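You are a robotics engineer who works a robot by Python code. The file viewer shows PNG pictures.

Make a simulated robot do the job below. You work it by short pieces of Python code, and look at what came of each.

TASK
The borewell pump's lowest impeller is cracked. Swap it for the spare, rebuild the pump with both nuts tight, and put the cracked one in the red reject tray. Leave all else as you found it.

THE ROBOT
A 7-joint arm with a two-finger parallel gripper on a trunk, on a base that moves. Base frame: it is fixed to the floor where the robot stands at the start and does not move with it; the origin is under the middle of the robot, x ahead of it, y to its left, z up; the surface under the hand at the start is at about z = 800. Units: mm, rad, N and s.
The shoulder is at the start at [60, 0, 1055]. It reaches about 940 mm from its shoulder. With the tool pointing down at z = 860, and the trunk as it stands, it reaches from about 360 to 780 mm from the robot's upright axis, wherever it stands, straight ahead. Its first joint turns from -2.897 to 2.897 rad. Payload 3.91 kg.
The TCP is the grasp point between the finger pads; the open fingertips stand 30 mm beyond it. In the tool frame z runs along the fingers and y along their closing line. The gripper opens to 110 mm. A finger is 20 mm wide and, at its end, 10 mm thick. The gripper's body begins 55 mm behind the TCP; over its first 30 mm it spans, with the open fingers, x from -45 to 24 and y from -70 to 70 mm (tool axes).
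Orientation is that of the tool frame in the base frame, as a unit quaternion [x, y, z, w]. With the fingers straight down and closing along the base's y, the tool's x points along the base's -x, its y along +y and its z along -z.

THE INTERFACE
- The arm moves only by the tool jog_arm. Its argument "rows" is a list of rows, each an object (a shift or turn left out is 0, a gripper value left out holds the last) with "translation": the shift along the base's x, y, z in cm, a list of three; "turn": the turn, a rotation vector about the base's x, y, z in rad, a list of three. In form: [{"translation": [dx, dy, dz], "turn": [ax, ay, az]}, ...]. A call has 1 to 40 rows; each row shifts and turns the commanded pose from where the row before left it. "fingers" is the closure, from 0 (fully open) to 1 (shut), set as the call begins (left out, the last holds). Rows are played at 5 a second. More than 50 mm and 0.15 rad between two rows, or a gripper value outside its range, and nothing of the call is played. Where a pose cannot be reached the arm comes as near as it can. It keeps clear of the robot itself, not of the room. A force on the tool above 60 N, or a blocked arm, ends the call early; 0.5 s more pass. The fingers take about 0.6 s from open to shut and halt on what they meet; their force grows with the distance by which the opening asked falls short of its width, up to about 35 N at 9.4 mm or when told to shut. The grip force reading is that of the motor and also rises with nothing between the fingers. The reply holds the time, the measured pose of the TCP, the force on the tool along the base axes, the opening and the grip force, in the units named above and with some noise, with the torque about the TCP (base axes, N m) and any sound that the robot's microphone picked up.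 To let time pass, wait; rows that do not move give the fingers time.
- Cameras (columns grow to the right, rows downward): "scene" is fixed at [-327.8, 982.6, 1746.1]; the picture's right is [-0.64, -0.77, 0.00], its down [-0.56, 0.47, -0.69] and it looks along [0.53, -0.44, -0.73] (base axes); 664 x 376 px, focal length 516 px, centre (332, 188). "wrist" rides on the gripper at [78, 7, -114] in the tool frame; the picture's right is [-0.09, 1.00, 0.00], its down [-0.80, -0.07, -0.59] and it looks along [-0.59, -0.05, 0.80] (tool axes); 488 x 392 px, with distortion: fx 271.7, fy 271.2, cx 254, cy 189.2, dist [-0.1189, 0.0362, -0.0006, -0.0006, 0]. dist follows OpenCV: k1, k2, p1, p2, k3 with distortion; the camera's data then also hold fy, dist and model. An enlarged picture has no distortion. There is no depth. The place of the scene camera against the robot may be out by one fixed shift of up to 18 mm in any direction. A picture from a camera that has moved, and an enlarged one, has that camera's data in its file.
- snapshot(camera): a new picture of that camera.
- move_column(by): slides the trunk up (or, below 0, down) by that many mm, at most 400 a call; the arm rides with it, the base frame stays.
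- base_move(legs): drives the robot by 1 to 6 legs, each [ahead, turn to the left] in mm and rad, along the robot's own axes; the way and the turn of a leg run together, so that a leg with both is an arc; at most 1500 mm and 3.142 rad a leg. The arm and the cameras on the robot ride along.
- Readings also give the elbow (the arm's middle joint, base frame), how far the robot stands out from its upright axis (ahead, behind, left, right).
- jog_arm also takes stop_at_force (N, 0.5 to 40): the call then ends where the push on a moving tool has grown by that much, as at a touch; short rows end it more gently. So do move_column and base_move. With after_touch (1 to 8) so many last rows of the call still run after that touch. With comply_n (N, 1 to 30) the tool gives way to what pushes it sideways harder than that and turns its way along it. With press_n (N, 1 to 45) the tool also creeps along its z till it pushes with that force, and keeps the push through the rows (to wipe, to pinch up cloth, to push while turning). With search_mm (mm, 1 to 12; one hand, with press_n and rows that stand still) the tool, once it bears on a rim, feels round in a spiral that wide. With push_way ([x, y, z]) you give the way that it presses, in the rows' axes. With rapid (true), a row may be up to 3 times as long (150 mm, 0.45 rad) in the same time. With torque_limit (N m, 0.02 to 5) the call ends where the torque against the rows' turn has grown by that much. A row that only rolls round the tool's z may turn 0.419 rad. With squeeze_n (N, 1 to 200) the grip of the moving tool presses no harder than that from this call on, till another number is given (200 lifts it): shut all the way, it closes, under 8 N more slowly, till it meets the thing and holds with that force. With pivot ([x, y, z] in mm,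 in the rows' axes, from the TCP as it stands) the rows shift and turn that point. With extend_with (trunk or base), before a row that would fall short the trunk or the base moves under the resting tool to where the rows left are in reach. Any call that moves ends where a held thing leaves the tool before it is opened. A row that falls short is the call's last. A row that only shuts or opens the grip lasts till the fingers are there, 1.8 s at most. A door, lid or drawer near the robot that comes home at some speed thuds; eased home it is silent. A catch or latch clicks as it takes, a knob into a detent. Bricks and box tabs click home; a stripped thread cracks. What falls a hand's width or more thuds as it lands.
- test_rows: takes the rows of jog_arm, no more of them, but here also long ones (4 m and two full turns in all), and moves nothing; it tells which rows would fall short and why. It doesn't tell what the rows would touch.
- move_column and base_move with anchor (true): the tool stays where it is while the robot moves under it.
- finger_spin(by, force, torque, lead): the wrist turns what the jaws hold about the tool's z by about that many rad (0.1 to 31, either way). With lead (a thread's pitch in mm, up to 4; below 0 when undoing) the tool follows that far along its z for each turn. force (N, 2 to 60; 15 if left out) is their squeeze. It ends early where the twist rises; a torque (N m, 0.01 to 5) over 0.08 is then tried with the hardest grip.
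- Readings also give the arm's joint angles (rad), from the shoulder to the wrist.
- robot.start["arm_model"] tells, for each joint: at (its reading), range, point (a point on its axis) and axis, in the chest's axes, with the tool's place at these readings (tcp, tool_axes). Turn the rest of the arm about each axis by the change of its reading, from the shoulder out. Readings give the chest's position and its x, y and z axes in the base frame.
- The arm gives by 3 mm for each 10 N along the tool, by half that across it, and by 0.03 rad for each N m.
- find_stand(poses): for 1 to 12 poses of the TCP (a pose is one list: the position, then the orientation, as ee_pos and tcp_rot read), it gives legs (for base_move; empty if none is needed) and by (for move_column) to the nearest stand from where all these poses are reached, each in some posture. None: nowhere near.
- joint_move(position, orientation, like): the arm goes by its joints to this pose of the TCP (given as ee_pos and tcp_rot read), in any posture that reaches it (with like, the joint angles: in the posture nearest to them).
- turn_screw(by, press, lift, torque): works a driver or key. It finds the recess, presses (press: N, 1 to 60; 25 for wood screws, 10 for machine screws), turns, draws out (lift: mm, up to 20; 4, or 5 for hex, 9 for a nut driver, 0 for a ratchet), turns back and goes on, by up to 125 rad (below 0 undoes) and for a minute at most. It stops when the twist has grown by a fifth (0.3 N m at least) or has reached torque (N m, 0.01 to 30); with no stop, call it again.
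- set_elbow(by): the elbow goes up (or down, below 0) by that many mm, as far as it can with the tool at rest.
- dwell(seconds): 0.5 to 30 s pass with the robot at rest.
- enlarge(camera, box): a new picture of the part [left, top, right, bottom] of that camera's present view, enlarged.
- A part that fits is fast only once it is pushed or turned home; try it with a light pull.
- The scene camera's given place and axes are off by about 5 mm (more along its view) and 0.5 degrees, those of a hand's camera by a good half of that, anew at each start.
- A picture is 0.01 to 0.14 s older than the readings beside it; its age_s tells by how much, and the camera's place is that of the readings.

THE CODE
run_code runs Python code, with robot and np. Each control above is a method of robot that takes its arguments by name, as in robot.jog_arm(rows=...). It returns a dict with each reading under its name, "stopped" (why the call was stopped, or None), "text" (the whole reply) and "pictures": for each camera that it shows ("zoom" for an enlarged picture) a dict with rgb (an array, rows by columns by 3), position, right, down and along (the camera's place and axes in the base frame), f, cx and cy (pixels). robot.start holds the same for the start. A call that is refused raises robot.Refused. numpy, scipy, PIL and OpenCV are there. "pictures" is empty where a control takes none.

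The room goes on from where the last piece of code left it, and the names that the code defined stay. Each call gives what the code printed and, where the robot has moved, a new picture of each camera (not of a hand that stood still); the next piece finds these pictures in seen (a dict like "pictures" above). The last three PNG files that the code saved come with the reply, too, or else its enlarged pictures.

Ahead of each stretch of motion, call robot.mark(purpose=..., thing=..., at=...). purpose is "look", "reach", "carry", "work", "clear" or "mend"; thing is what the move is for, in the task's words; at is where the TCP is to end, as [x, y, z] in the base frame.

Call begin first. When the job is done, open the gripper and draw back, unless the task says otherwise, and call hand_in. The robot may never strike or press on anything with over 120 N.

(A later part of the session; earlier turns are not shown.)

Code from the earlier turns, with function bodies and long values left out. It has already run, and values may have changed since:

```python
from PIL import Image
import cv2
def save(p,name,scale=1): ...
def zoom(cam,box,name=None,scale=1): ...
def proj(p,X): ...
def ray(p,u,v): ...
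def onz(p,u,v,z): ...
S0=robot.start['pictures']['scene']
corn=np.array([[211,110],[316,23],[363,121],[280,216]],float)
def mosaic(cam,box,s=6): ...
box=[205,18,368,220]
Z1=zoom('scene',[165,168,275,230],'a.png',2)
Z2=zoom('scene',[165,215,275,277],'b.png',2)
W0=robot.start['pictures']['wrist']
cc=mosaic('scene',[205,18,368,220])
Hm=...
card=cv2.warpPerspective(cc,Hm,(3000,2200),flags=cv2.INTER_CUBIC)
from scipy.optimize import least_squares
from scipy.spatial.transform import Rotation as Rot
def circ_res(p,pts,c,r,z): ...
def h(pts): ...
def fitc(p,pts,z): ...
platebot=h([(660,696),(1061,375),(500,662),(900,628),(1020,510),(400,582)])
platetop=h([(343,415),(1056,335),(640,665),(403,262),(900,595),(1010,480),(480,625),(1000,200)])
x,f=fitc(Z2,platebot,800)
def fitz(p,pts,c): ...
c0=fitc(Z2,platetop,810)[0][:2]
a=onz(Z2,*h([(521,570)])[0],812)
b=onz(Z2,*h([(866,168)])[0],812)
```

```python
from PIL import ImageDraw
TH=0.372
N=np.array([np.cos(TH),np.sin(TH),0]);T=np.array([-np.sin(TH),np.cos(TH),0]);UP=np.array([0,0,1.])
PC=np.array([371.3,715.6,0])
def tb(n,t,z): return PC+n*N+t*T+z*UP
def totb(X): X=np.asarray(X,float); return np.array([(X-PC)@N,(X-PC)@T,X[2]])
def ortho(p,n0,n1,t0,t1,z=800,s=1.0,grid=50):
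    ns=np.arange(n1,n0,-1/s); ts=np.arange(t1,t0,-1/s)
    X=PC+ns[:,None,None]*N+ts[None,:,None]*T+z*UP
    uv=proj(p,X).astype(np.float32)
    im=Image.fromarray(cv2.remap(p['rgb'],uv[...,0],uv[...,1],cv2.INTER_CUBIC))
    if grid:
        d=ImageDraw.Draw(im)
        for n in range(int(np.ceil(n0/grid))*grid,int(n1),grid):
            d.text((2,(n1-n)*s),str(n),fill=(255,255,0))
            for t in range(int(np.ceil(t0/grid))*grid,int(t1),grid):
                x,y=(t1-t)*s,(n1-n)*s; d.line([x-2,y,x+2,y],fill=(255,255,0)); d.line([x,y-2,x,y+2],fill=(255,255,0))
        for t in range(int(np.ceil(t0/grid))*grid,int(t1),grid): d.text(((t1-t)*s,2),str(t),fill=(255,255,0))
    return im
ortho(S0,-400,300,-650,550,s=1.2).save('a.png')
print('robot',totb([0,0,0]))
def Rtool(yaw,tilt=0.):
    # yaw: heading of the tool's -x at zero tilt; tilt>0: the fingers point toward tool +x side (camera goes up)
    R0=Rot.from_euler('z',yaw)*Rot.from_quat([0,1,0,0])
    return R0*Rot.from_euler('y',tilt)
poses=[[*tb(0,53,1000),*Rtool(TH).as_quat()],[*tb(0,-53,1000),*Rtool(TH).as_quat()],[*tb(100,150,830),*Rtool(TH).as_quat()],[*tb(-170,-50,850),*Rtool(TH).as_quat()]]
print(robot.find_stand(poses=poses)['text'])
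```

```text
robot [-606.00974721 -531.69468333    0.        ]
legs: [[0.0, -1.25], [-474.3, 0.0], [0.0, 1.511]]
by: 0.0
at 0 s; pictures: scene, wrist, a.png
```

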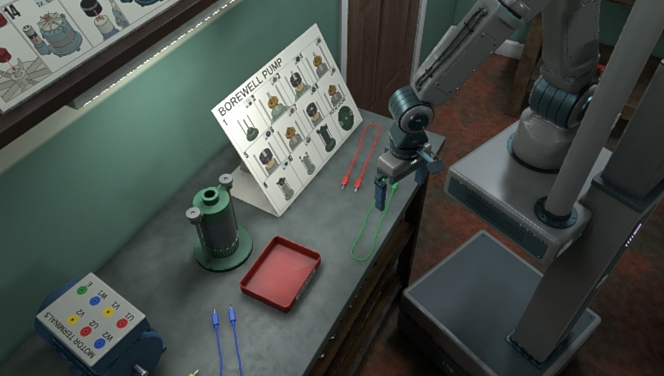

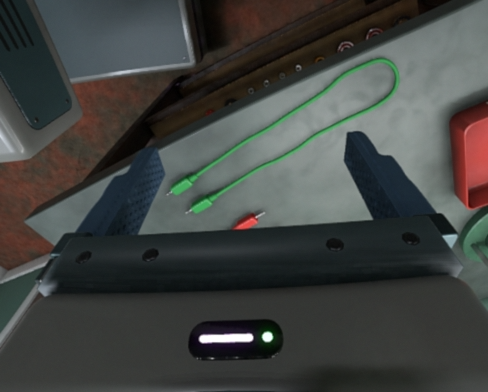

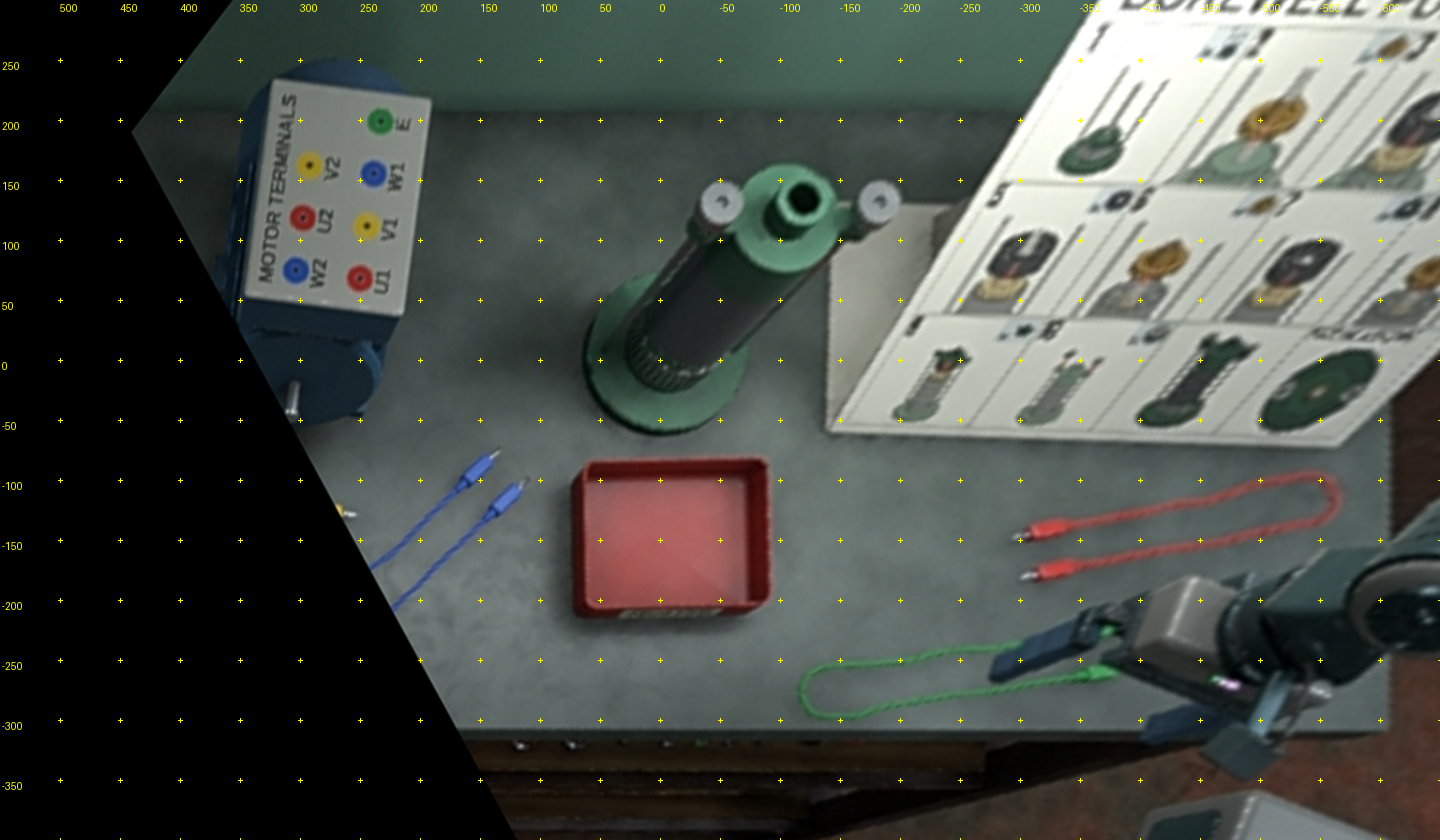

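```python
for z in (200,250,300,350):
    print(z,[onz(S0,u,v,z).round() for u,v in [(483,229),(401,293),(602,318)]])
for z in (850,896):
    print(z,[onz(S0,u,v,z).round() for u,v in [(446,167),(590,212),(612,150)]])
# shelves under the bench: triangulate the shelf's corner and front edge with both cameras
def tri(obs):
    A=np.zeros((3,3));b=np.zeros(3)
    for p,u,v in obs:
        d=ray(p,u,v);M=np.eye(3)-np.outer(d,d);A+=M;b+=M@p['position']
    X=np.linalg.solve(A,b); return X,[np.round(proj(p,X)-[u,v],1) for p,u,v in obs]
Zs=zoom('scene',[340,200,440,376],'a.png',2)
Zw=zoom('wrist',[100,0,300,160],'b.png',2.5)
im=(np.clip((S0['rgb']/255.)**0.5,0,1)*255).astype(np.uint8); Image.fromarray(im).resize((1328,752),Image.LANCZOS).save('c.png')
for n,z in (('a.png',Zs),('b.png',Zw)):
    im=Image.fromarray((np.clip((z['rgb']/255.)**0.5,0,1)*255).astype(np.uint8)); im.resize((im.width*2,im.height*2),Image.LANCZOS).save(n)
```

```text
200 [array([ 253., -263.,  200.]), array([256., 180., 200.]), array([-243., -264.,  200.])]
250 [array([ 235., -223.,  250.]), array([237., 206., 250.]), array([-246., -223.,  250.])]
300 [array([ 216., -182.,  300.]), array([218., 232., 300.]), array([-248., -183.,  300.])]
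350 [array([ 197., -142.,  350.]), array([199., 258., 350.]), array([-251., -143.,  350.])]
850 [array([194., 174., 850.]), array([-117.,   34.,  850.]), array([ -39., -200.,  850.])]
896 [array([167., 215., 896.]), array([-128.,   82.,  896.]), array([ -54., -139.,  896.])]
at 0 s; pictures: c.png, a.png, b.png
```

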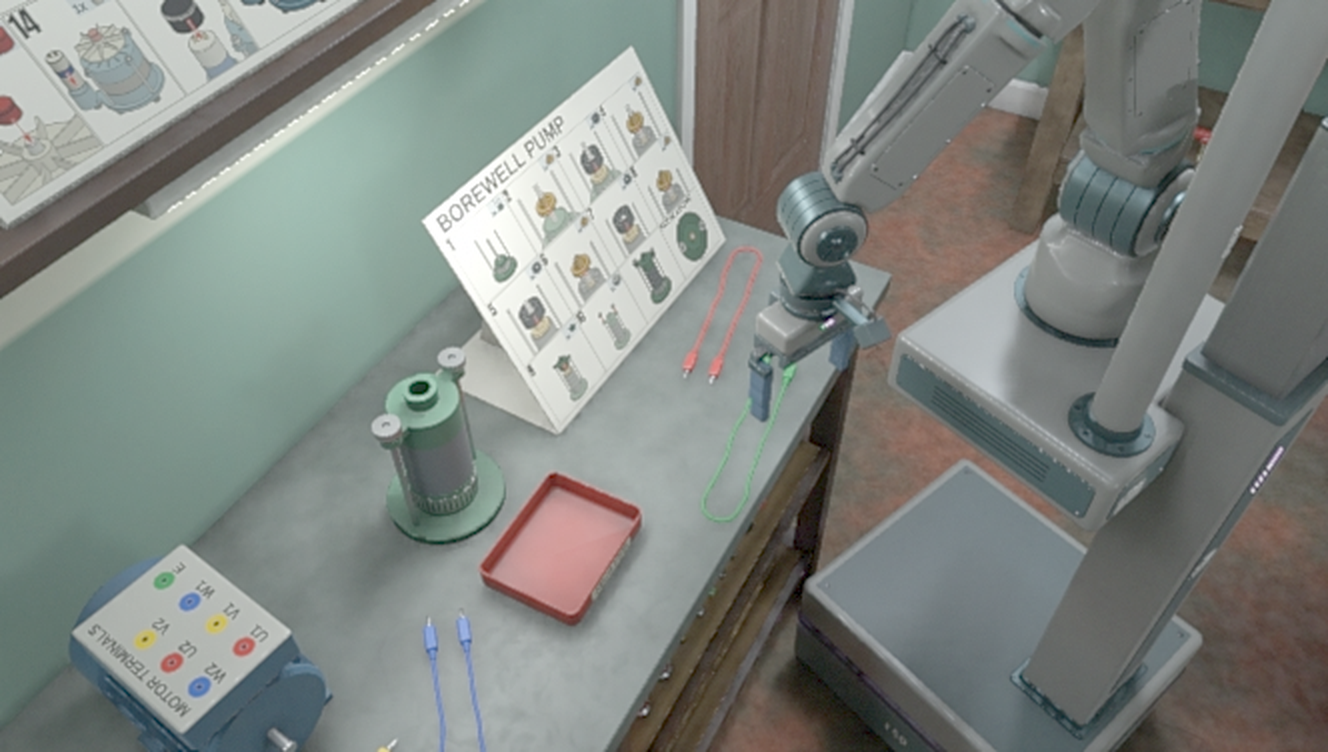

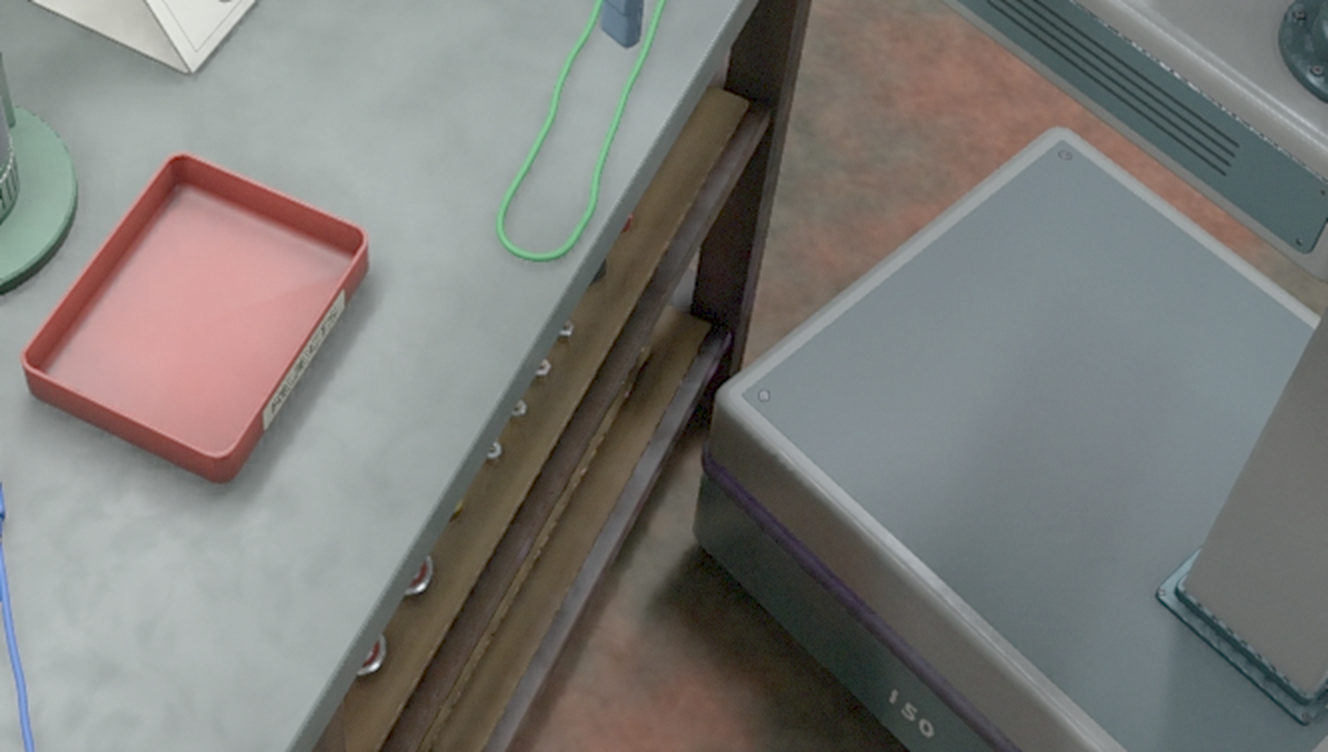

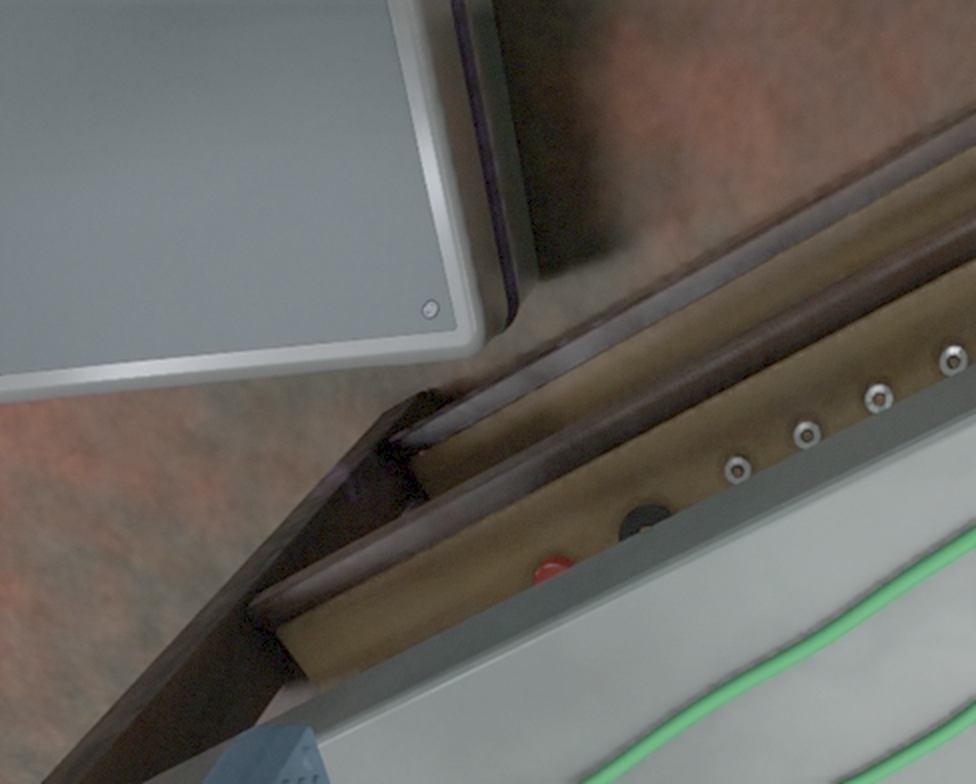

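```python
for a,b in [((748,102),(277,628)),((710,322),(412,457)),((771,112),(250,603)),((730,335),(392,440)),((566,329),(737,470))]:
    X,e=tri([(Zs,*h([a])[0]),(Zw,*h([b])[0])]);print(X.round(),totb(X).round(),e)
def simlegs(legs,pose=(1.5,2.2,-0.003),verbose=True):
    x,y,th=pose; out=[]
    for d,a in legs:
        for i in range(20):
            th+=a/40; x+=d/20*np.cos(th); y+=d/20*np.sin(th); th+=a/40
            cs=[totb([x+cx*np.cos(th)-cy*np.sin(th),y+cx*np.sin(th)+cy*np.cos(th),0]) for cx in(-250,250) for cy in(-220,220)]
            out.append((*totb([x,y,0])[:2],th-TH,max(c[0] for c in cs),min(c[0] for c in cs)))
        if verbose: print(np.round(out[-1],2),'max n',round(max(o[3] for o in out[-20:])))
    return out
simlegs([[-150,-0.5],[-200,-0.7],[-250,0]]);
```

```text
[306. 136. 497.] [-272. -516.  497.] [array([-1.8, -0.8]), array([-1.9, -2.5])]
[305. 138. 214.] [-272. -514.  214.] [array([-1.7, -0.6]), array([-1.6, -1.9])]
[299. 118. 478.] [-285. -531.  478.] [array([-2.4, -0.8]), array([-2.8, -3.1])]
[300. 116. 179.] [-284. -533.  179.] [array([-2.5, -0.7]), array([-2.3, -2.6])]
[252. 366. 487.] [-238. -282.  487.] [array([-2.1, -1.4]), array([-1.6, -3.7])]
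[-7.24200e+02 -4.43330e+02 -8.80000e-01 -3.95090e+02 -1.05331e+03] max n -295
[ -790.61  -258.98    -1.58  -569.57 -1011.66] max n -403
[ -789.56    -8.98    -1.58  -568.51 -1010.61] max n -569
at 0 s; pictures: none, as the robot has not moved
```

```python
for nm,(u,v) in dict(shelf_bot=(100,90),shelf_bot2=(0,149),shelf_top=(0,133),poster_bot=(0,114),lamp_edge=(82,107),lamp_back=(66,105),card_top=(211,110),card_top2=(316,23)).items():
    d=ray(S0,u,v);o=totb(S0['position']);dd=np.array([d@N,d@T,d[2]])
    print(nm,[(o+dd*(n-o[0])/dd[0]).round().tolist() for n in (0,50,100,150,210)])
AM=robot.start['arm_model']
def fk(q):
    R=np.eye(3);p=np.zeros(3);pts=[]
    for i in range(7):
        a=np.array(AM['axis'][i]);a=a/np.linalg.norm(a);c=np.array(AM['point'][i])
        pts.append(R@c+p)
        Ri=Rot.from_rotvec(a*(q[i]-AM['at'][i])).as_matrix()
        p=p+R@(c-Ri@c);R=R@Ri
    return R@np.array(AM['tcp'])+p,R@np.array(AM['tool_axes']).T,pts
for q in ([0,0,0,0,0,0,0],[0,0.5,0,1.8,0,0.84,0]):
    p,R,pts=fk(q);print(p.round(),R.round(2),np.round(pts))
zoom('scene',[20,40,180,130],'a.png',2);
```

```text
shelf_bot [[0.0, 145.0, 1328.0], [50.0, 113.0, 1290.0], [100.0, 81.0, 1252.0], [150.0, 49.0, 1215.0], [210.0, 10.0, 1169.0]]
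shelf_bot2 [[0.0, 296.0, 1340.0], [50.0, 277.0, 1303.0], [100.0, 258.0, 1266.0], [150.0, 240.0, 1230.0], [210.0, 217.0, 1186.0]]
shelf_top [[0.0, 286.0, 1357.0], [50.0, 267.0, 1322.0], [100.0, 247.0, 1287.0], [150.0, 228.0, 1252.0], [210.0, 204.0, 1210.0]]
poster_bot [[0.0, 275.0, 1377.0], [50.0, 255.0, 1344.0], [100.0, 234.0, 1311.0], [150.0, 214.0, 1277.0], [210.0, 189.0, 1237.0]]
lamp_edge [[0.0, 180.0, 1322.0], [50.0, 150.0, 1284.0], [100.0, 121.0, 1246.0], [150.0, 92.0, 1207.0], [210.0, 57.0, 1161.0]]
lamp_back [[0.0, 199.0, 1338.0], [50.0, 171.0, 1302.0], [100.0, 144.0, 1265.0], [150.0, 116.0, 1228.0], [210.0, 84.0, 1184.0]]
card_top [[0.0, -52.0, 1159.0], [50.0, -102.0, 1106.0], [100.0, -152.0, 1053.0], [150.0, -202.0, 1000.0], [210.0, -262.0, 936.0]]
card_top2 [[0.0, -437.0, 1145.0], [50.0, -521.0, 1091.0], [100.0, -606.0, 1037.0], [150.0, -691.0, 983.0], [210.0, -793.0, 918.0]]
[ 60.  -1. 935.] [[ 1. -0. -0.]
 [ 0.  1. -0.]
 [ 0.  0.  1.]] [[  60.   -0. -160.]
 [  60.   -0.    0.]
 [  60.   -0.  114.]
 [  98.   -0.  380.]
 [  60.   -0.  492.]
 [  60.   -0.  730.]
 [  60.   -0.  800.]]
[562.  -0. -94.] [[-1.  0.  0.]
 [ 0.  1.  0.]
 [-0.  0. -1.]] [[  60.   -0. -160.]
 [  60.   -0.    0.]
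 [ 115.   -0.  100.]
 [ 275.   -0.  315.]
 [ 384.   -0.  269.]
 [ 562.   -0.  111.]
 [ 562.   -0.   41.]]
at 0 s; pictures: a.png
```

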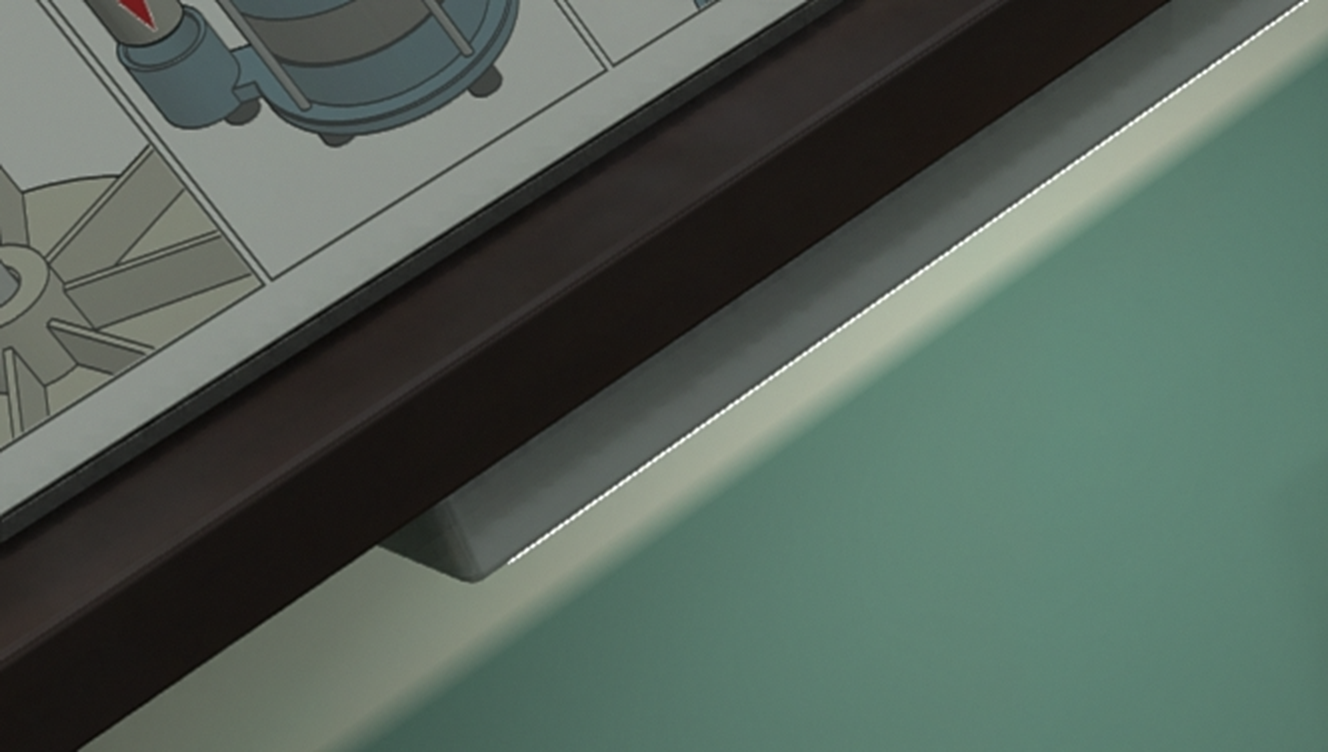

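```python
o=simlegs([[-40,-0.25],[-40,-0.96],[-480,0],[0,1.585]]);
print(max(a[3] for a in o))
print(robot.test_rows(rows=[{'translation':[0,5,12],'turn':[0,0,0]}])['text'])
```

```text
[-6.3882e+02 -5.1106e+02 -6.3000e-01 -3.0736e+02 -9.7029e+02] max n -291
[-656.11 -476.68   -1.59 -432.58 -879.64] max n -308
[-649.29    3.27   -1.59 -425.76 -872.82] max n -426
[-649.29    3.27   -0.   -399.29 -899.29] max n -316
-291.07243937489153
every row is in reach
at 0 s; pictures: scene, wrist
```

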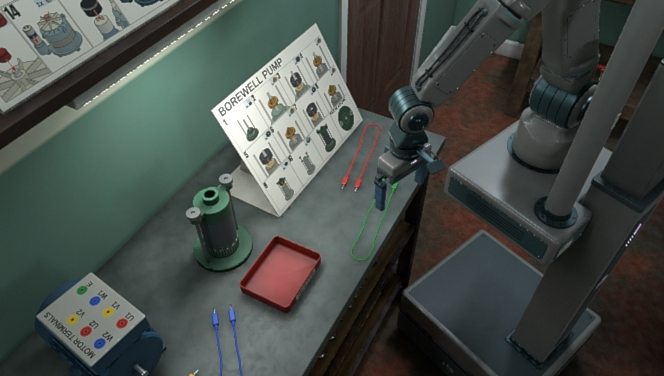

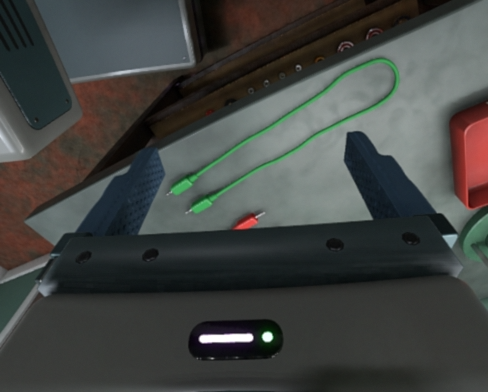

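```python
def st(r):
    global LAST
    LAST=r
    print('t',r['t'],'stop',r['stopped'],'| tb',totb(r['ee_pos']).round(1),'F',r['ft_force'],'M',r['ft_torque'],'w',r['gripper_width'],'ff',r['finger_force'])
    print('   q',r['joint angles'],'base',r['robot x, y, heading'])
    known=('t:','ee_pos','tcp_rot','ft_','gripper_w','finger_f','joint a','elbow','trunk tr','robot x','stands','chest')
    for l in r['text'].split('\n'):
        if l.strip() and not l.startswith(known): print('   >',l)
    return r
robot.mark(purpose='reach',thing='borewell pump',at=tb(-268,-165,941).tolist())
r=st(robot.base_move(legs=[[-45,-0.22],[-35,-0.99],[-480,0]]))
print(totb([*r['robot x, y, heading'][:2],0]))
```

```text
t 6.3 stop None | tb [-272.6 -172.2  941.3] F [0.7, 0.9, 0.5] M [0.0, -0.02, 0.01] w 110.2 ff 0.1
   q [-1.593, 0.34, -0.342, 2.175, 0.185, 0.654, 1.121] base [-235.9, 483.9, -1.207]
[-649.88705476    4.85242726    0.        ]
at 6 s; pictures: scene, wrist
```

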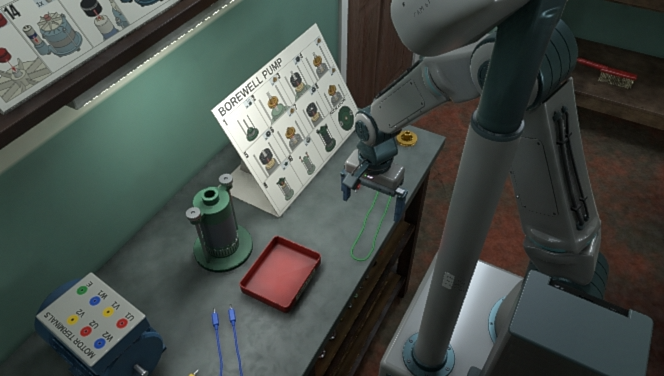

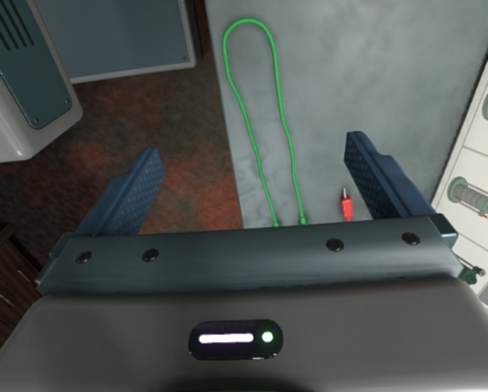

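```python
ZS=zoom('scene',[375,120,440,157],'a.png',2)
print(ZS['f'],totb(onz(S0,407,139,808)))
```

```text
5249.0 [-221.32188545 -537.87256573  808.        ]
at 6 s; pictures: a.png
```

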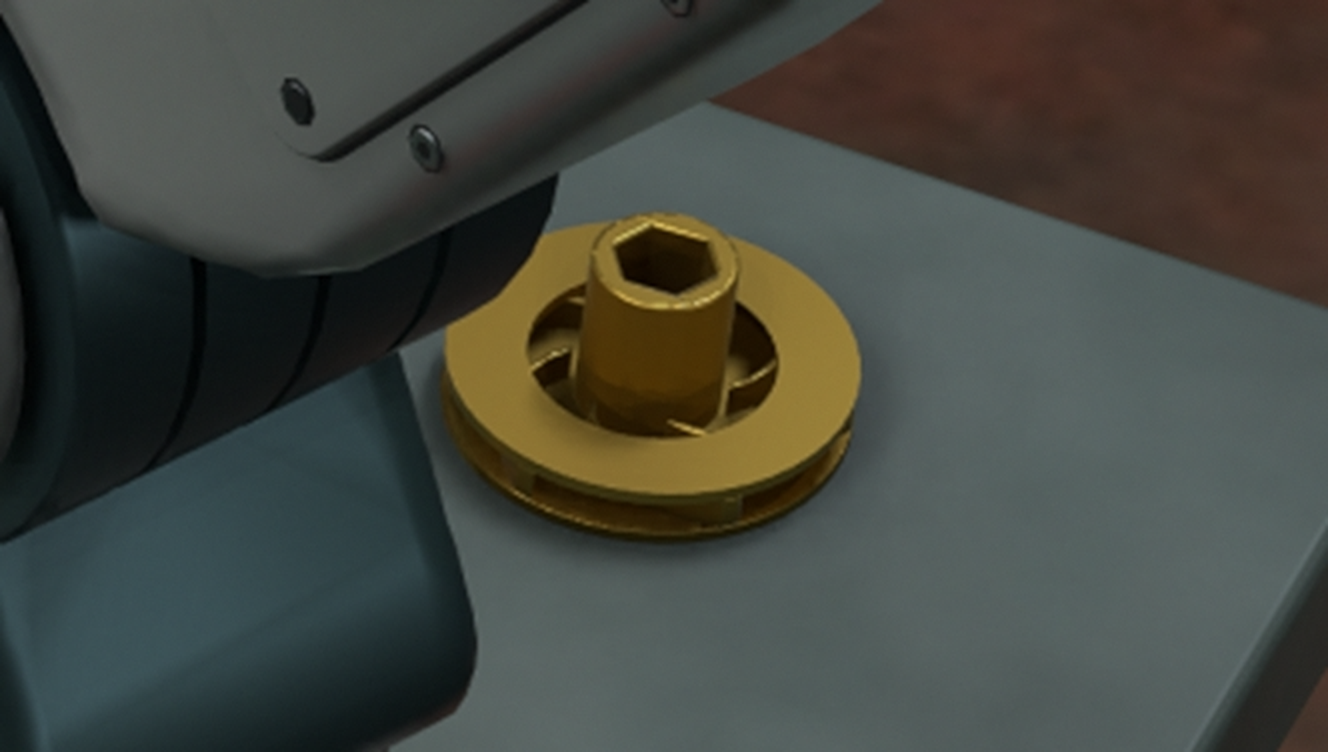

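```python
x,f=fitc(ZS,h([(442,390),(520,504),(660,541),(780,518),(846,450)]),800);print(x,totb([*x[:2],0]),f)
top=h([(445,348),(861,372),(660,494),(510,450),(800,455),(790,262),(570,228)])
for z in (808,809,810): print(z,fitc(ZS,top,z)[0])
cs=fitc(ZS,top,809)[0][:2]
print(fitz(ZS,h([(591,258),(738,266),(668,309),(662,213)]),cs) )
hx=h([(610,247),(652,223),(708,237),(720,273),(676,296),(621,283)])
for z in (824,826,828):
    P=np.array([onz(ZS,u,v,z)[:2] for u,v in hx]);c=P.mean(0);print(z,c,np.hypot(*(P-c).T).round(1),(np.degrees(np.arctan2(*(P-c).T[::-1])-TH)%60).round(1))
```

```text
[364.56872103 130.35478349  27.73815316] [-218.99543265 -542.76907985    0.        ] [ 0.00135177  0.03153446 -0.09685171  0.10691701 -0.04295153]
808 [365.5154546  129.74782604  28.05139216]
809 [364.77639112 130.65695318  28.02148981]
810 [364.03732764 131.56608033  27.99158746]
(array([1097.9, 1746.1]), array([0., 0., 0., 0.]))
824 [366.10131663 128.92945252] [7.6 7.7 7.9 7.7 7.5 7.9] [8.2 5.5 5.2 7.8 4.7 5.7]
826 [364.59627093 130.78103162] [7.5 7.6 7.9 7.7 7.5 7.9] [8.2 5.5 5.2 7.8 4.7 5.7]
828 [363.09122524 132.63261073] [7.5 7.6 7.9 7.7 7.5 7.9] [8.2 5.5 5.2 7.8 4.7 5.7]
at 6 s; pictures: none, as the robot has not moved
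```

```python
o=simlegs([[40,1.579]],pose=LAST['robot x, y, heading'])
robot.mark(purpose='reach',thing='borewell pump',at=LAST['ee_pos'])
r=st(robot.base_move(legs=[[40,1.579]],anchor=True))
print(totb([*r['robot x, y, heading'][:2],0]),r['tcp_rot'],r['chest position'],r['elbow'])
```

```text
[-624.55  -20.69   -0.   -374.55 -874.55] max n -308
t 19.6 stop None | tb [-270.7 -165.8  941. ] F [-0.6, 0.0, 0.6] M [0.02, -0.01, 0.01] w 110.2 ff 0.0
   q [-0.396, 0.311, -0.949, 2.381, 0.436, 0.628, 0.689] base [-204.2, 463.3, 0.388]
[-627.84293828  -25.86087488    0.        ] [0.562, 0.827, -0.002, -0.003] [-205.4, 463.5, 1054.7] [-30.1, 562.8, 1410.1]
at 20 s; pictures: scene, wrist
```

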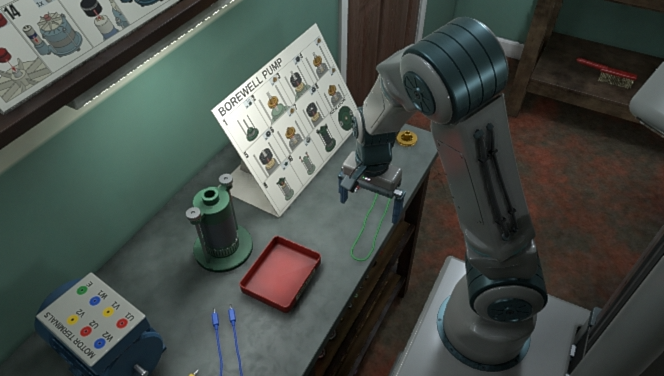

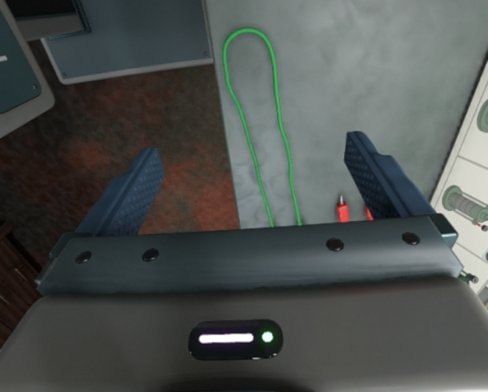

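```python
from scipy.spatial.transform import Slerp
def RT(psi,tilt=0.): return Rtool(TH+np.radians(psi),np.radians(tilt))
CMD={'p':np.array(LAST['ee_pos'],float),'R':Rot.from_quat(LAST['tcp_rot'])}
def sync(r=None):
    r=r or LAST; CMD['p']=np.array(r['ee_pos'],float);CMD['R']=Rot.from_quat(r['tcp_rot'])
def plan(wps,v=40.,w=0.13,blend=25.,start=None):
    # wps: list of (pos, Rot); rounded corners, eased ends; returns absolute poses, one a row
    P=[(start or CMD)['p']]+[np.asarray(a,float) for a,b in wps]; Rs=[(start or CMD)['R']]
    for a,b in wps: Rs.append(b if b is not None else Rs[-1])
    L=[max(np.linalg.norm(P[i+1]-P[i])/v,(Rs[i+1]*Rs[i].inv()).magnitude()/w,1e-6) for i in range(len(wps))]
    S=np.r_[0,np.cumsum(L)]; sl=Slerp(S,Rot.concatenate(Rs)); P=np.array(P)
    lin=lambda s:np.array([np.interp(s,S,P[:,k]) for k in range(3)])
    def pos(s):
        for i in range(1,len(S)-1):
            b=min(blend/v,L[i-1]/2,L[i]/2)
            if abs(s-S[i])<b:
                u=(s-S[i]+b)/(2*b); return (1-u)**2*lin(S[i]-b)+2*u*(1-u)*P[i]+u*u*lin(S[i]+b)
        return lin(s)
    n=int(np.ceil(S[-1]+1.5)); sp=np.minimum(1,np.minimum(np.arange(n)+1,n-np.arange(n))/2.5)
    while S[-1]/sp.sum()>1.02:
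        n+=1; sp=np.minimum(1,np.minimum(np.arange(n)+1,n-np.arange(n))/2.5)
    ss=np.minimum(np.cumsum(sp)/sp.sum()*S[-1],S[-1])
    return [(pos(s),sl(s)) for s in ss]
def torows(poses,start=None):
    p,R=(start or CMD)['p'],(start or CMD)['R'];rows=[]
    for a,b in poses:
        rows.append({'translation':((a-p)/10).tolist(),'turn':(b*R.inv()).as_rotvec().tolist()});p,R=a,b
    return rows
def psitilt(R):
    M=R.as_matrix(); y=M[:,1]; psi=np.degrees(np.arctan2(y[1],y[0])-TH-np.pi/2); psi=(psi+180)%360-180
    e=(RT(psi).inv()*R).as_rotvec(); return np.round([psi,np.degrees(e[1]),np.degrees(e[0])],2)
def go(wps,v=40.,w=0.13,blend=25.,hold=0,quiet=False,**kw):
    poses=plan(wps,v,w,blend); rows=torows(poses)+[{'translation':[0,0,0]}]*hold
    assert len(rows)<=40,len(rows)
    r=robot.jog_arm(rows=rows,**kw)
    st(r)
    if r['stopped'] or any(k in kw for k in('press_n','comply_n')): sync(r)
    else: CMD['p'],CMD['R']=poses[-1]
    print('   err',(totb(r['ee_pos'])-totb(CMD['p'])).round(1),'psi,tilt,roll',psitilt(Rot.from_quat(r['tcp_rot'])),'F tb',np.round([np.dot(r['ft_force'],N),np.dot(r['ft_force'],T),r['ft_force'][2]],1))
    return r
def fing(wd): return float(np.clip(1-wd/110.,0,1))
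def wshot(name=None,box=None,scale=2):
    p=robot.snapshot(camera='wrist')['pictures']['wrist'] if box is None else zoom('wrist',box)
    p=dict(p);p['tcp']=np.array(LAST['ee_pos']);p['R']=Rot.from_quat(LAST['tcp_rot'])
    if name: save(p,name,scale)
    return p
def wz(X,half,name=None,scale=2):
    p=robot.snapshot(camera='wrist')['pictures']['wrist'];u,v=proj(p,X)
    hw,hh=half,half*392/488
    u=np.clip(u,hw,487-hw);v=np.clip(v,hh,391-hh)
    return wshot(name,[int(u-hw),int(v-hh),int(u+hw),int(v+hh)],scale)
def sz(X,half,name=None,scale=2):
    u,v=proj(S0,X);hw,hh=half,half*376/664
    u=np.clip(u,hw,663-hw);v=np.clip(v,hh,375-hh)
    return zoom('scene',[int(u-hw),int(v-hh),int(u+hw),int(v+hh)],name,scale)
robot.mark(purpose='reach',thing='left nut',at=tb(0,53,999).tolist())
r=go([(tb(-200,-90,1035),RT(-55)),(tb(-70,30,1055),RT(0))],fingers=fing(60),hold=2)
W1=wshot('a.png');W1z=wz(tb(0,0,975),110,'b.png')
```

```text
t 23.1 stop None | tb [ -69.9   30.  1054. ] F [0.7, 0.2, 0.7] M [-0.01, 0.0, -0.04] w 60.2 ff 0.2
   q [-0.539, 0.433, -0.585, 1.693, 0.265, 1.094, -0.11] base [-204.2, 463.3, 0.386]
   > mean force: [0.08, 0.2, 0.14]
   > joints allow a turn about the tool's z of: [3.84, -3.142]
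   err [ 0.1 -0.  -1. ] psi,tilt,roll [ 0.   -0.11  0.02] F tb [ 0.7 -0.1  0.7]
at 23 s; pictures: scene, wrist, a.png, b.png
```

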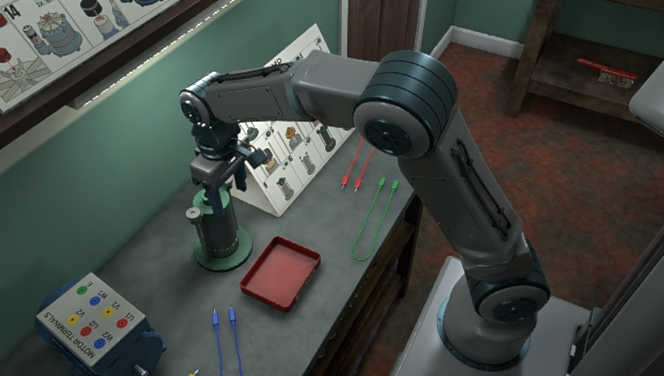

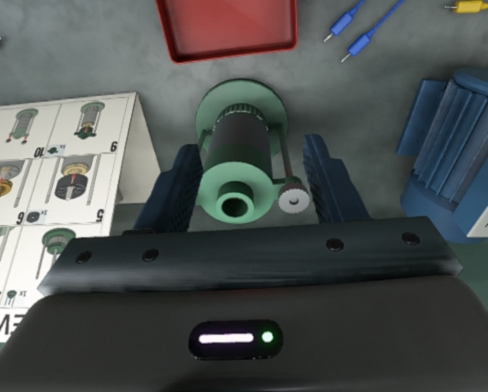

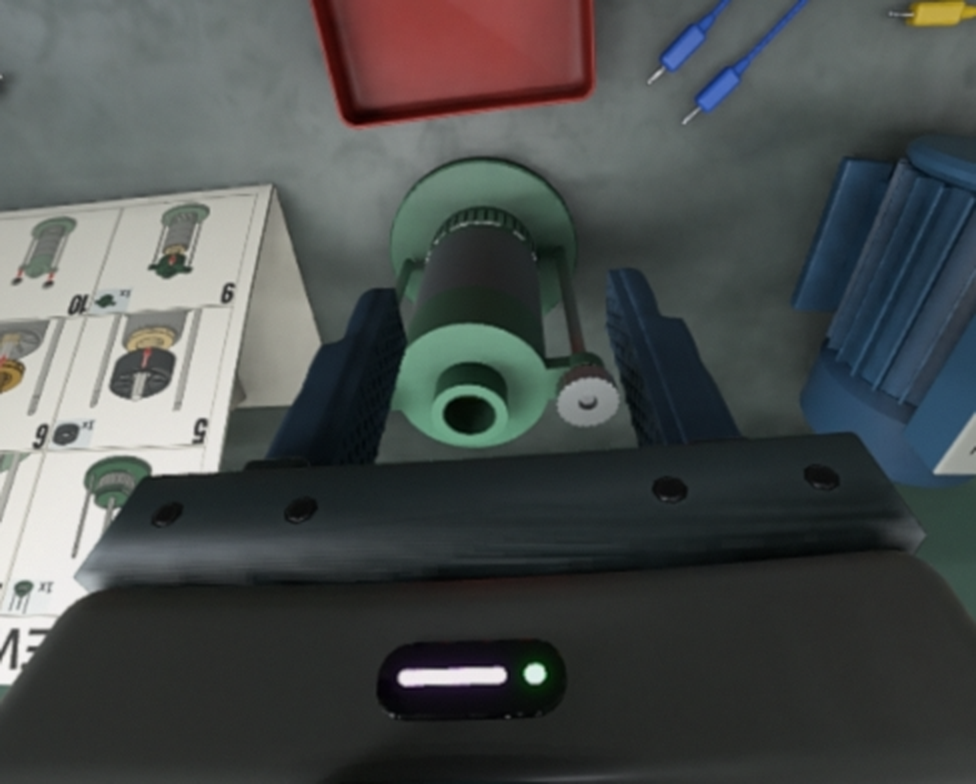

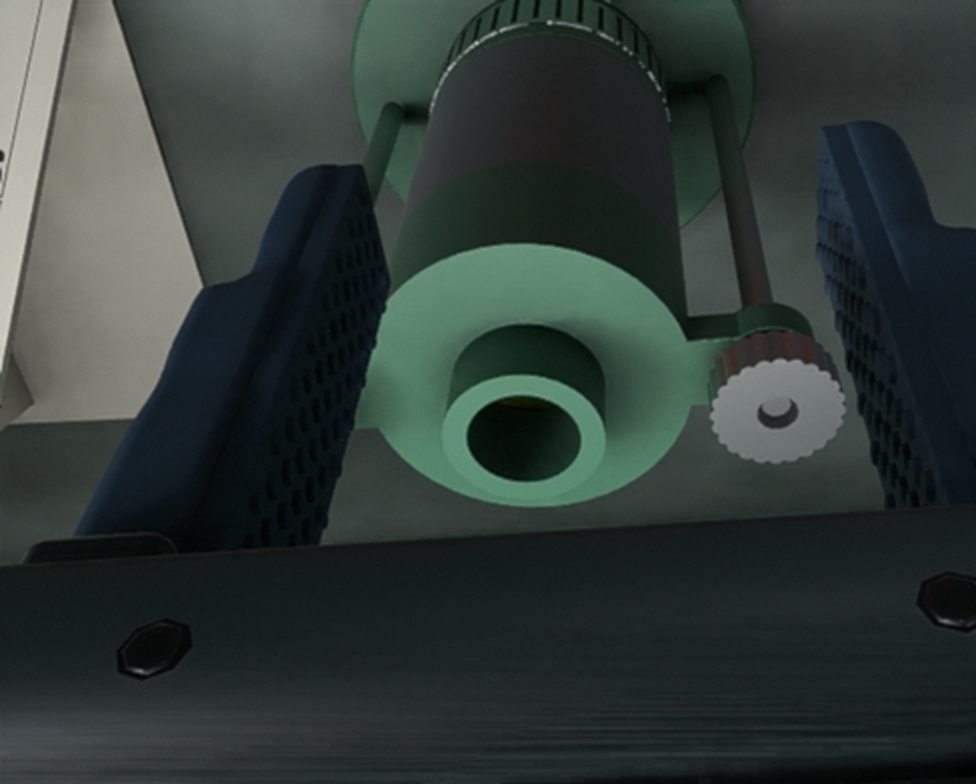

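```python
def camtool(p):
    Ri=p['R'].inv(); return Ri.apply(p['position']-p['tcp']),np.array([Ri.apply(p[k]) for k in('right','down','along')])
print(camtool(W1z)); print(camtool(W1))
print('nut',totb(onz(W1z,*h([(777,412)])[0],979)),'outlet',totb(onz(W1z,*h([(524,438)])[0],982)))
print(tri([(W1z,*h([(777,412)])[0]),(Z1,*h([(339,539)])[0])]))
X,e=tri([(W1z,*h([(777,412)])[0]),(Z1,*h([(339,539)])[0])]);print(totb(X))
X,e=tri([(W1z,*h([(524,437)])[0]),(Z1,*h([(540,315)])[0])]);print(totb(X),e)
def overlay(p,circles=(),pts=(),name='a.png',scale=2,gamma=0.7):
    im=Image.fromarray((255*(p['rgb']/255.)**gamma).astype(np.uint8));im=im.resize((int(im.width*scale),int(im.height*scale)),Image.LANCZOS);d=ImageDraw.Draw(im)
    for c,r in circles:
        a=np.linspace(0,2*np.pi,60,endpoint=False);X=np.asarray(c)+r*np.c_[np.cos(a),np.sin(a),0*a]
        for u,v in (proj(p,X)+.5)*scale-.5: d.ellipse([u-1,v-1,u+1,v+1],fill=(255,0,255))
    for X in pts:
        u,v=(proj(p,X)+.5)*scale-.5;d.line([u-5,v,u+5,v],fill=(255,255,0));d.line([u,v-5,u,v+5],fill=(255,255,0))
    im.save(name)
def tips(p,w): return [p['tcp']+p['R'].apply([x,s*(w/2+y),30]) for x in(-10,10) for s in(-1,1) for y in(0,10)]
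overlay(W1z,[(tb(0,0,964),36.2),(tb(0,0,982),17),(tb(0,53,979),14),(tb(0,0,811),65)],tips(W1z,60.2),'a.png',2.5)
W1a=wz(tb(0,25,975),50,'b.png')
S1=sz(np.array(LAST['ee_pos'])-[0,0,25],55,'c.png')
overlay(S1,[],tips(W1z,60.2),'c.png')
```

```text
(array([  77.58362493,    6.05968526, -112.75491722]), array([[-0.08905186,  0.99596694, -0.00129333],
       [-0.80104159, -0.07243255, -0.59430036],
       [-0.59201173, -0.05174748,  0.80428404]]))
(array([  77.58362493,    6.05968526, -112.75491722]), array([[-0.08905186,  0.99596694, -0.00129333],
       [-0.80104159, -0.07243255, -0.59430036],
       [-0.59201173, -0.05174748,  0.80428404]]))
nut [  7.46943189  58.07298296 979.        ] outlet [  7.25530102   5.11459815 982.        ]
(array([348.32612427, 768.060775  , 987.07977695]), [array([ 0.3, -6.1]), array([-5. , -5.8])])
[ -2.3341053   57.22310575 987.07977695]
[ -6.60020797   7.90664014 995.14067681] [array([ 0.6, -5.2]), array([-3.7, -5. ])]
at 23 s; pictures: a.png, b.png, c.png
```

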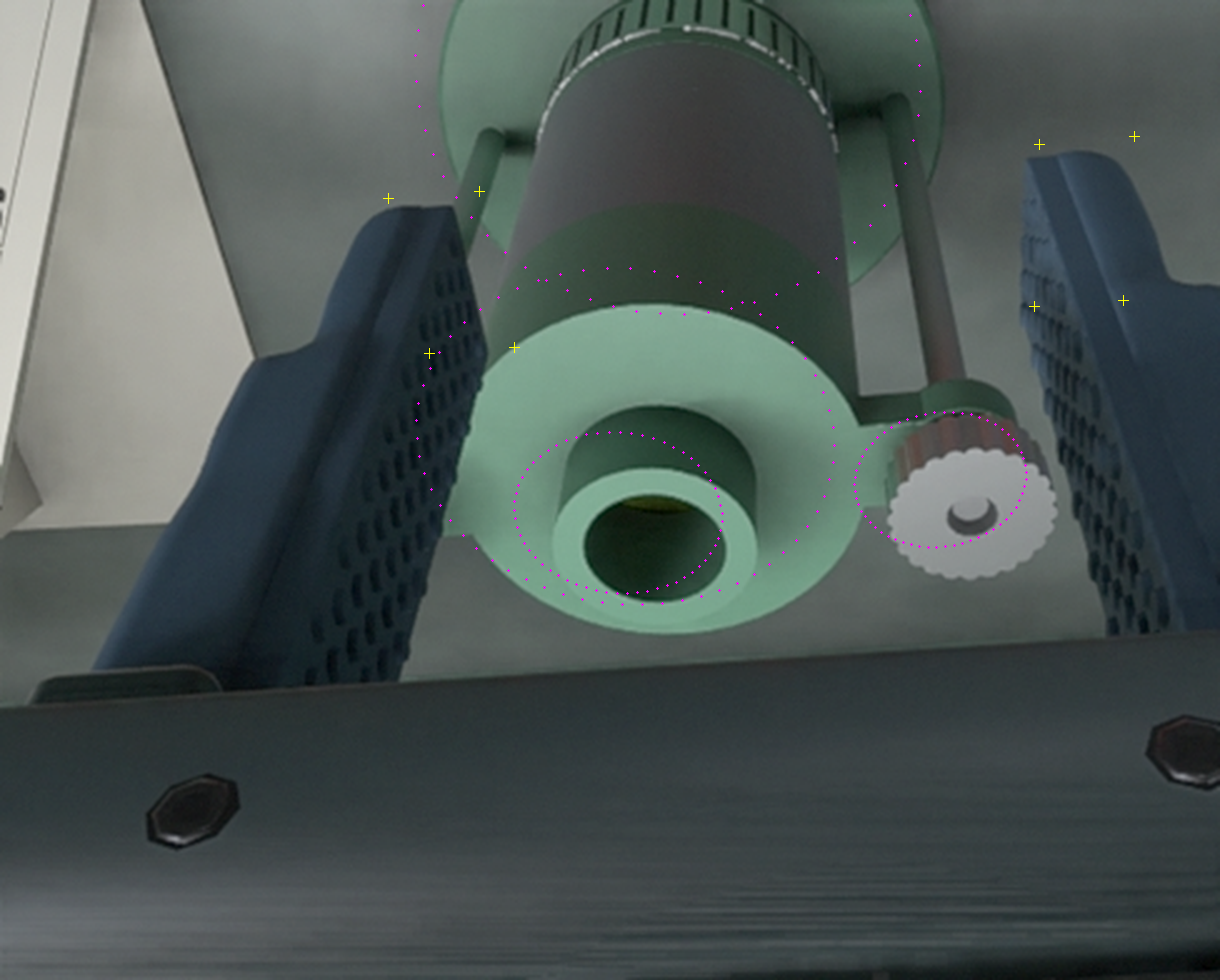

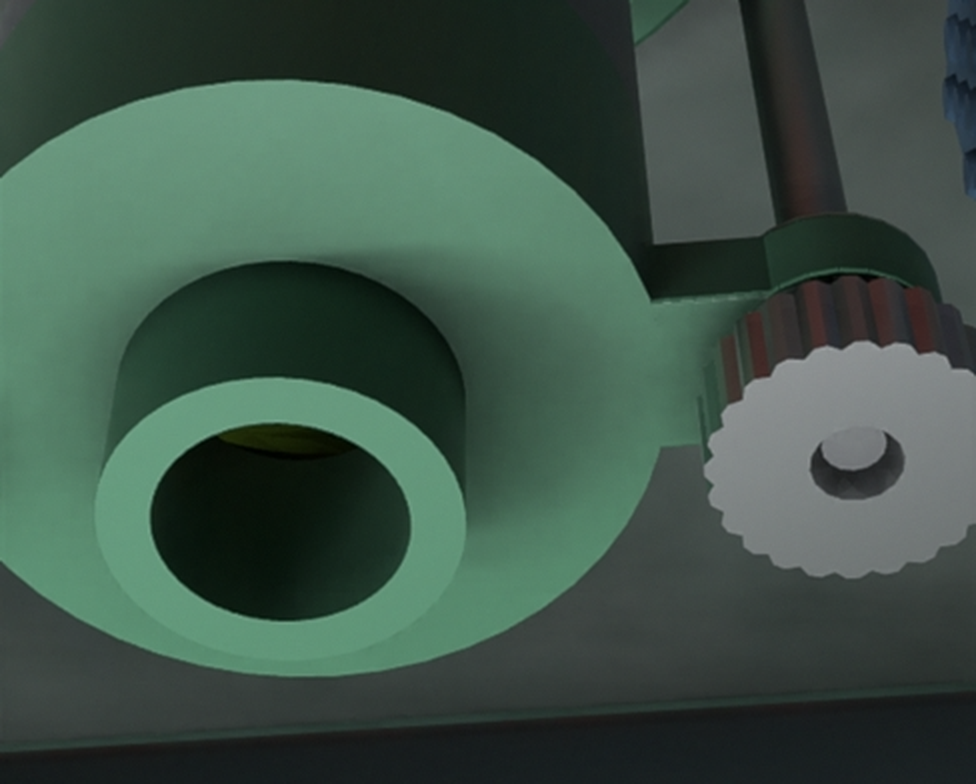

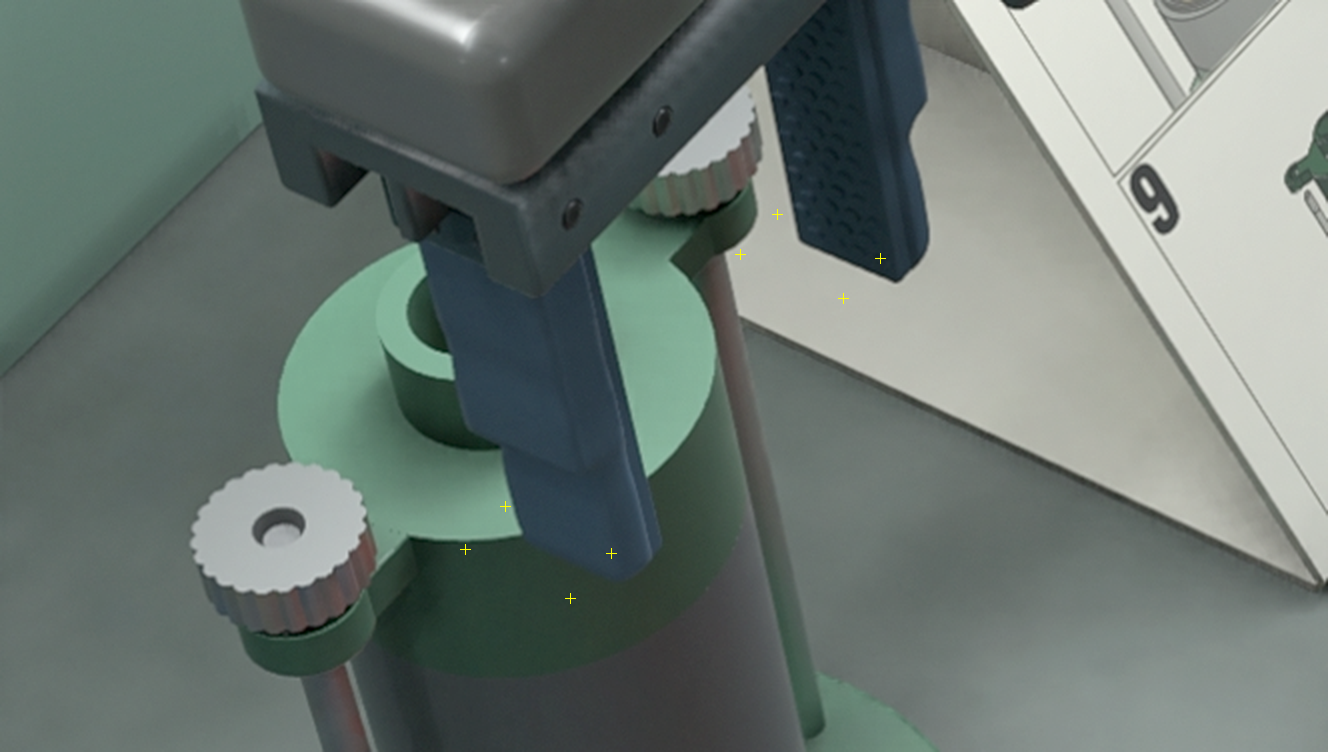

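```python
W1b=wz(tb(7,5,810),70,'a.png')
W1f=wz(np.array(LAST['ee_pos'])-[0,0,28],80,'b.png')
s=robot.snapshot(camera='wrist');print(s.keys(),s['text'],s['pictures']['wrist']['position'],W1['position'])
W1full=wshot()
robot.mark(purpose='reach',thing='left nut',at=tb(7,58,999).tolist())
r=go([(tb(7,58,1028),RT(90))],fingers=fing(44),hold=2)
W2=wshot();W2a=wz(tb(7,35,975),75,'c.png');print(camtool(W2))
```

```text
dict_keys(['stopped', 'text', 'taken', 'pictures']) taken [ 220.6  695.5 1166.6] [ 220.6  695.5 1166.6]
t 26.5 stop None | tb [   7.2   58.5 1028.2] F [-0.5, 0.4, 0.6] M [-0.01, -0.01, 0.04] w 44.4 ff 0.0
   q [-0.257, 0.614, -0.202, 1.398, 0.129, 1.141, -1.522] base [-204.2, 463.3, 0.386]
   > mean force: [0.05, -0.02, -0.03]
   > joints allow a turn about the tool's z of: [5.061, -2.094]
   err [0.2 0.5 0.2] psi,tilt,roll [ 9.003e+01 -1.600e-01  3.000e-02] F tb [-0.3  0.6  0.6]
(array([  78.25799111,    6.60057099, -111.3213784 ]), array([[-8.78431439e-02,  9.96070285e-01, -6.77635764e-04],
       [-8.01673547e-01, -7.11131435e-02, -5.93437304e-01],
       [-5.91250299e-01, -5.16035815e-02,  8.04873310e-01]]))
at 26 s; pictures: scene, wrist, a.png, b.png, c.png
```

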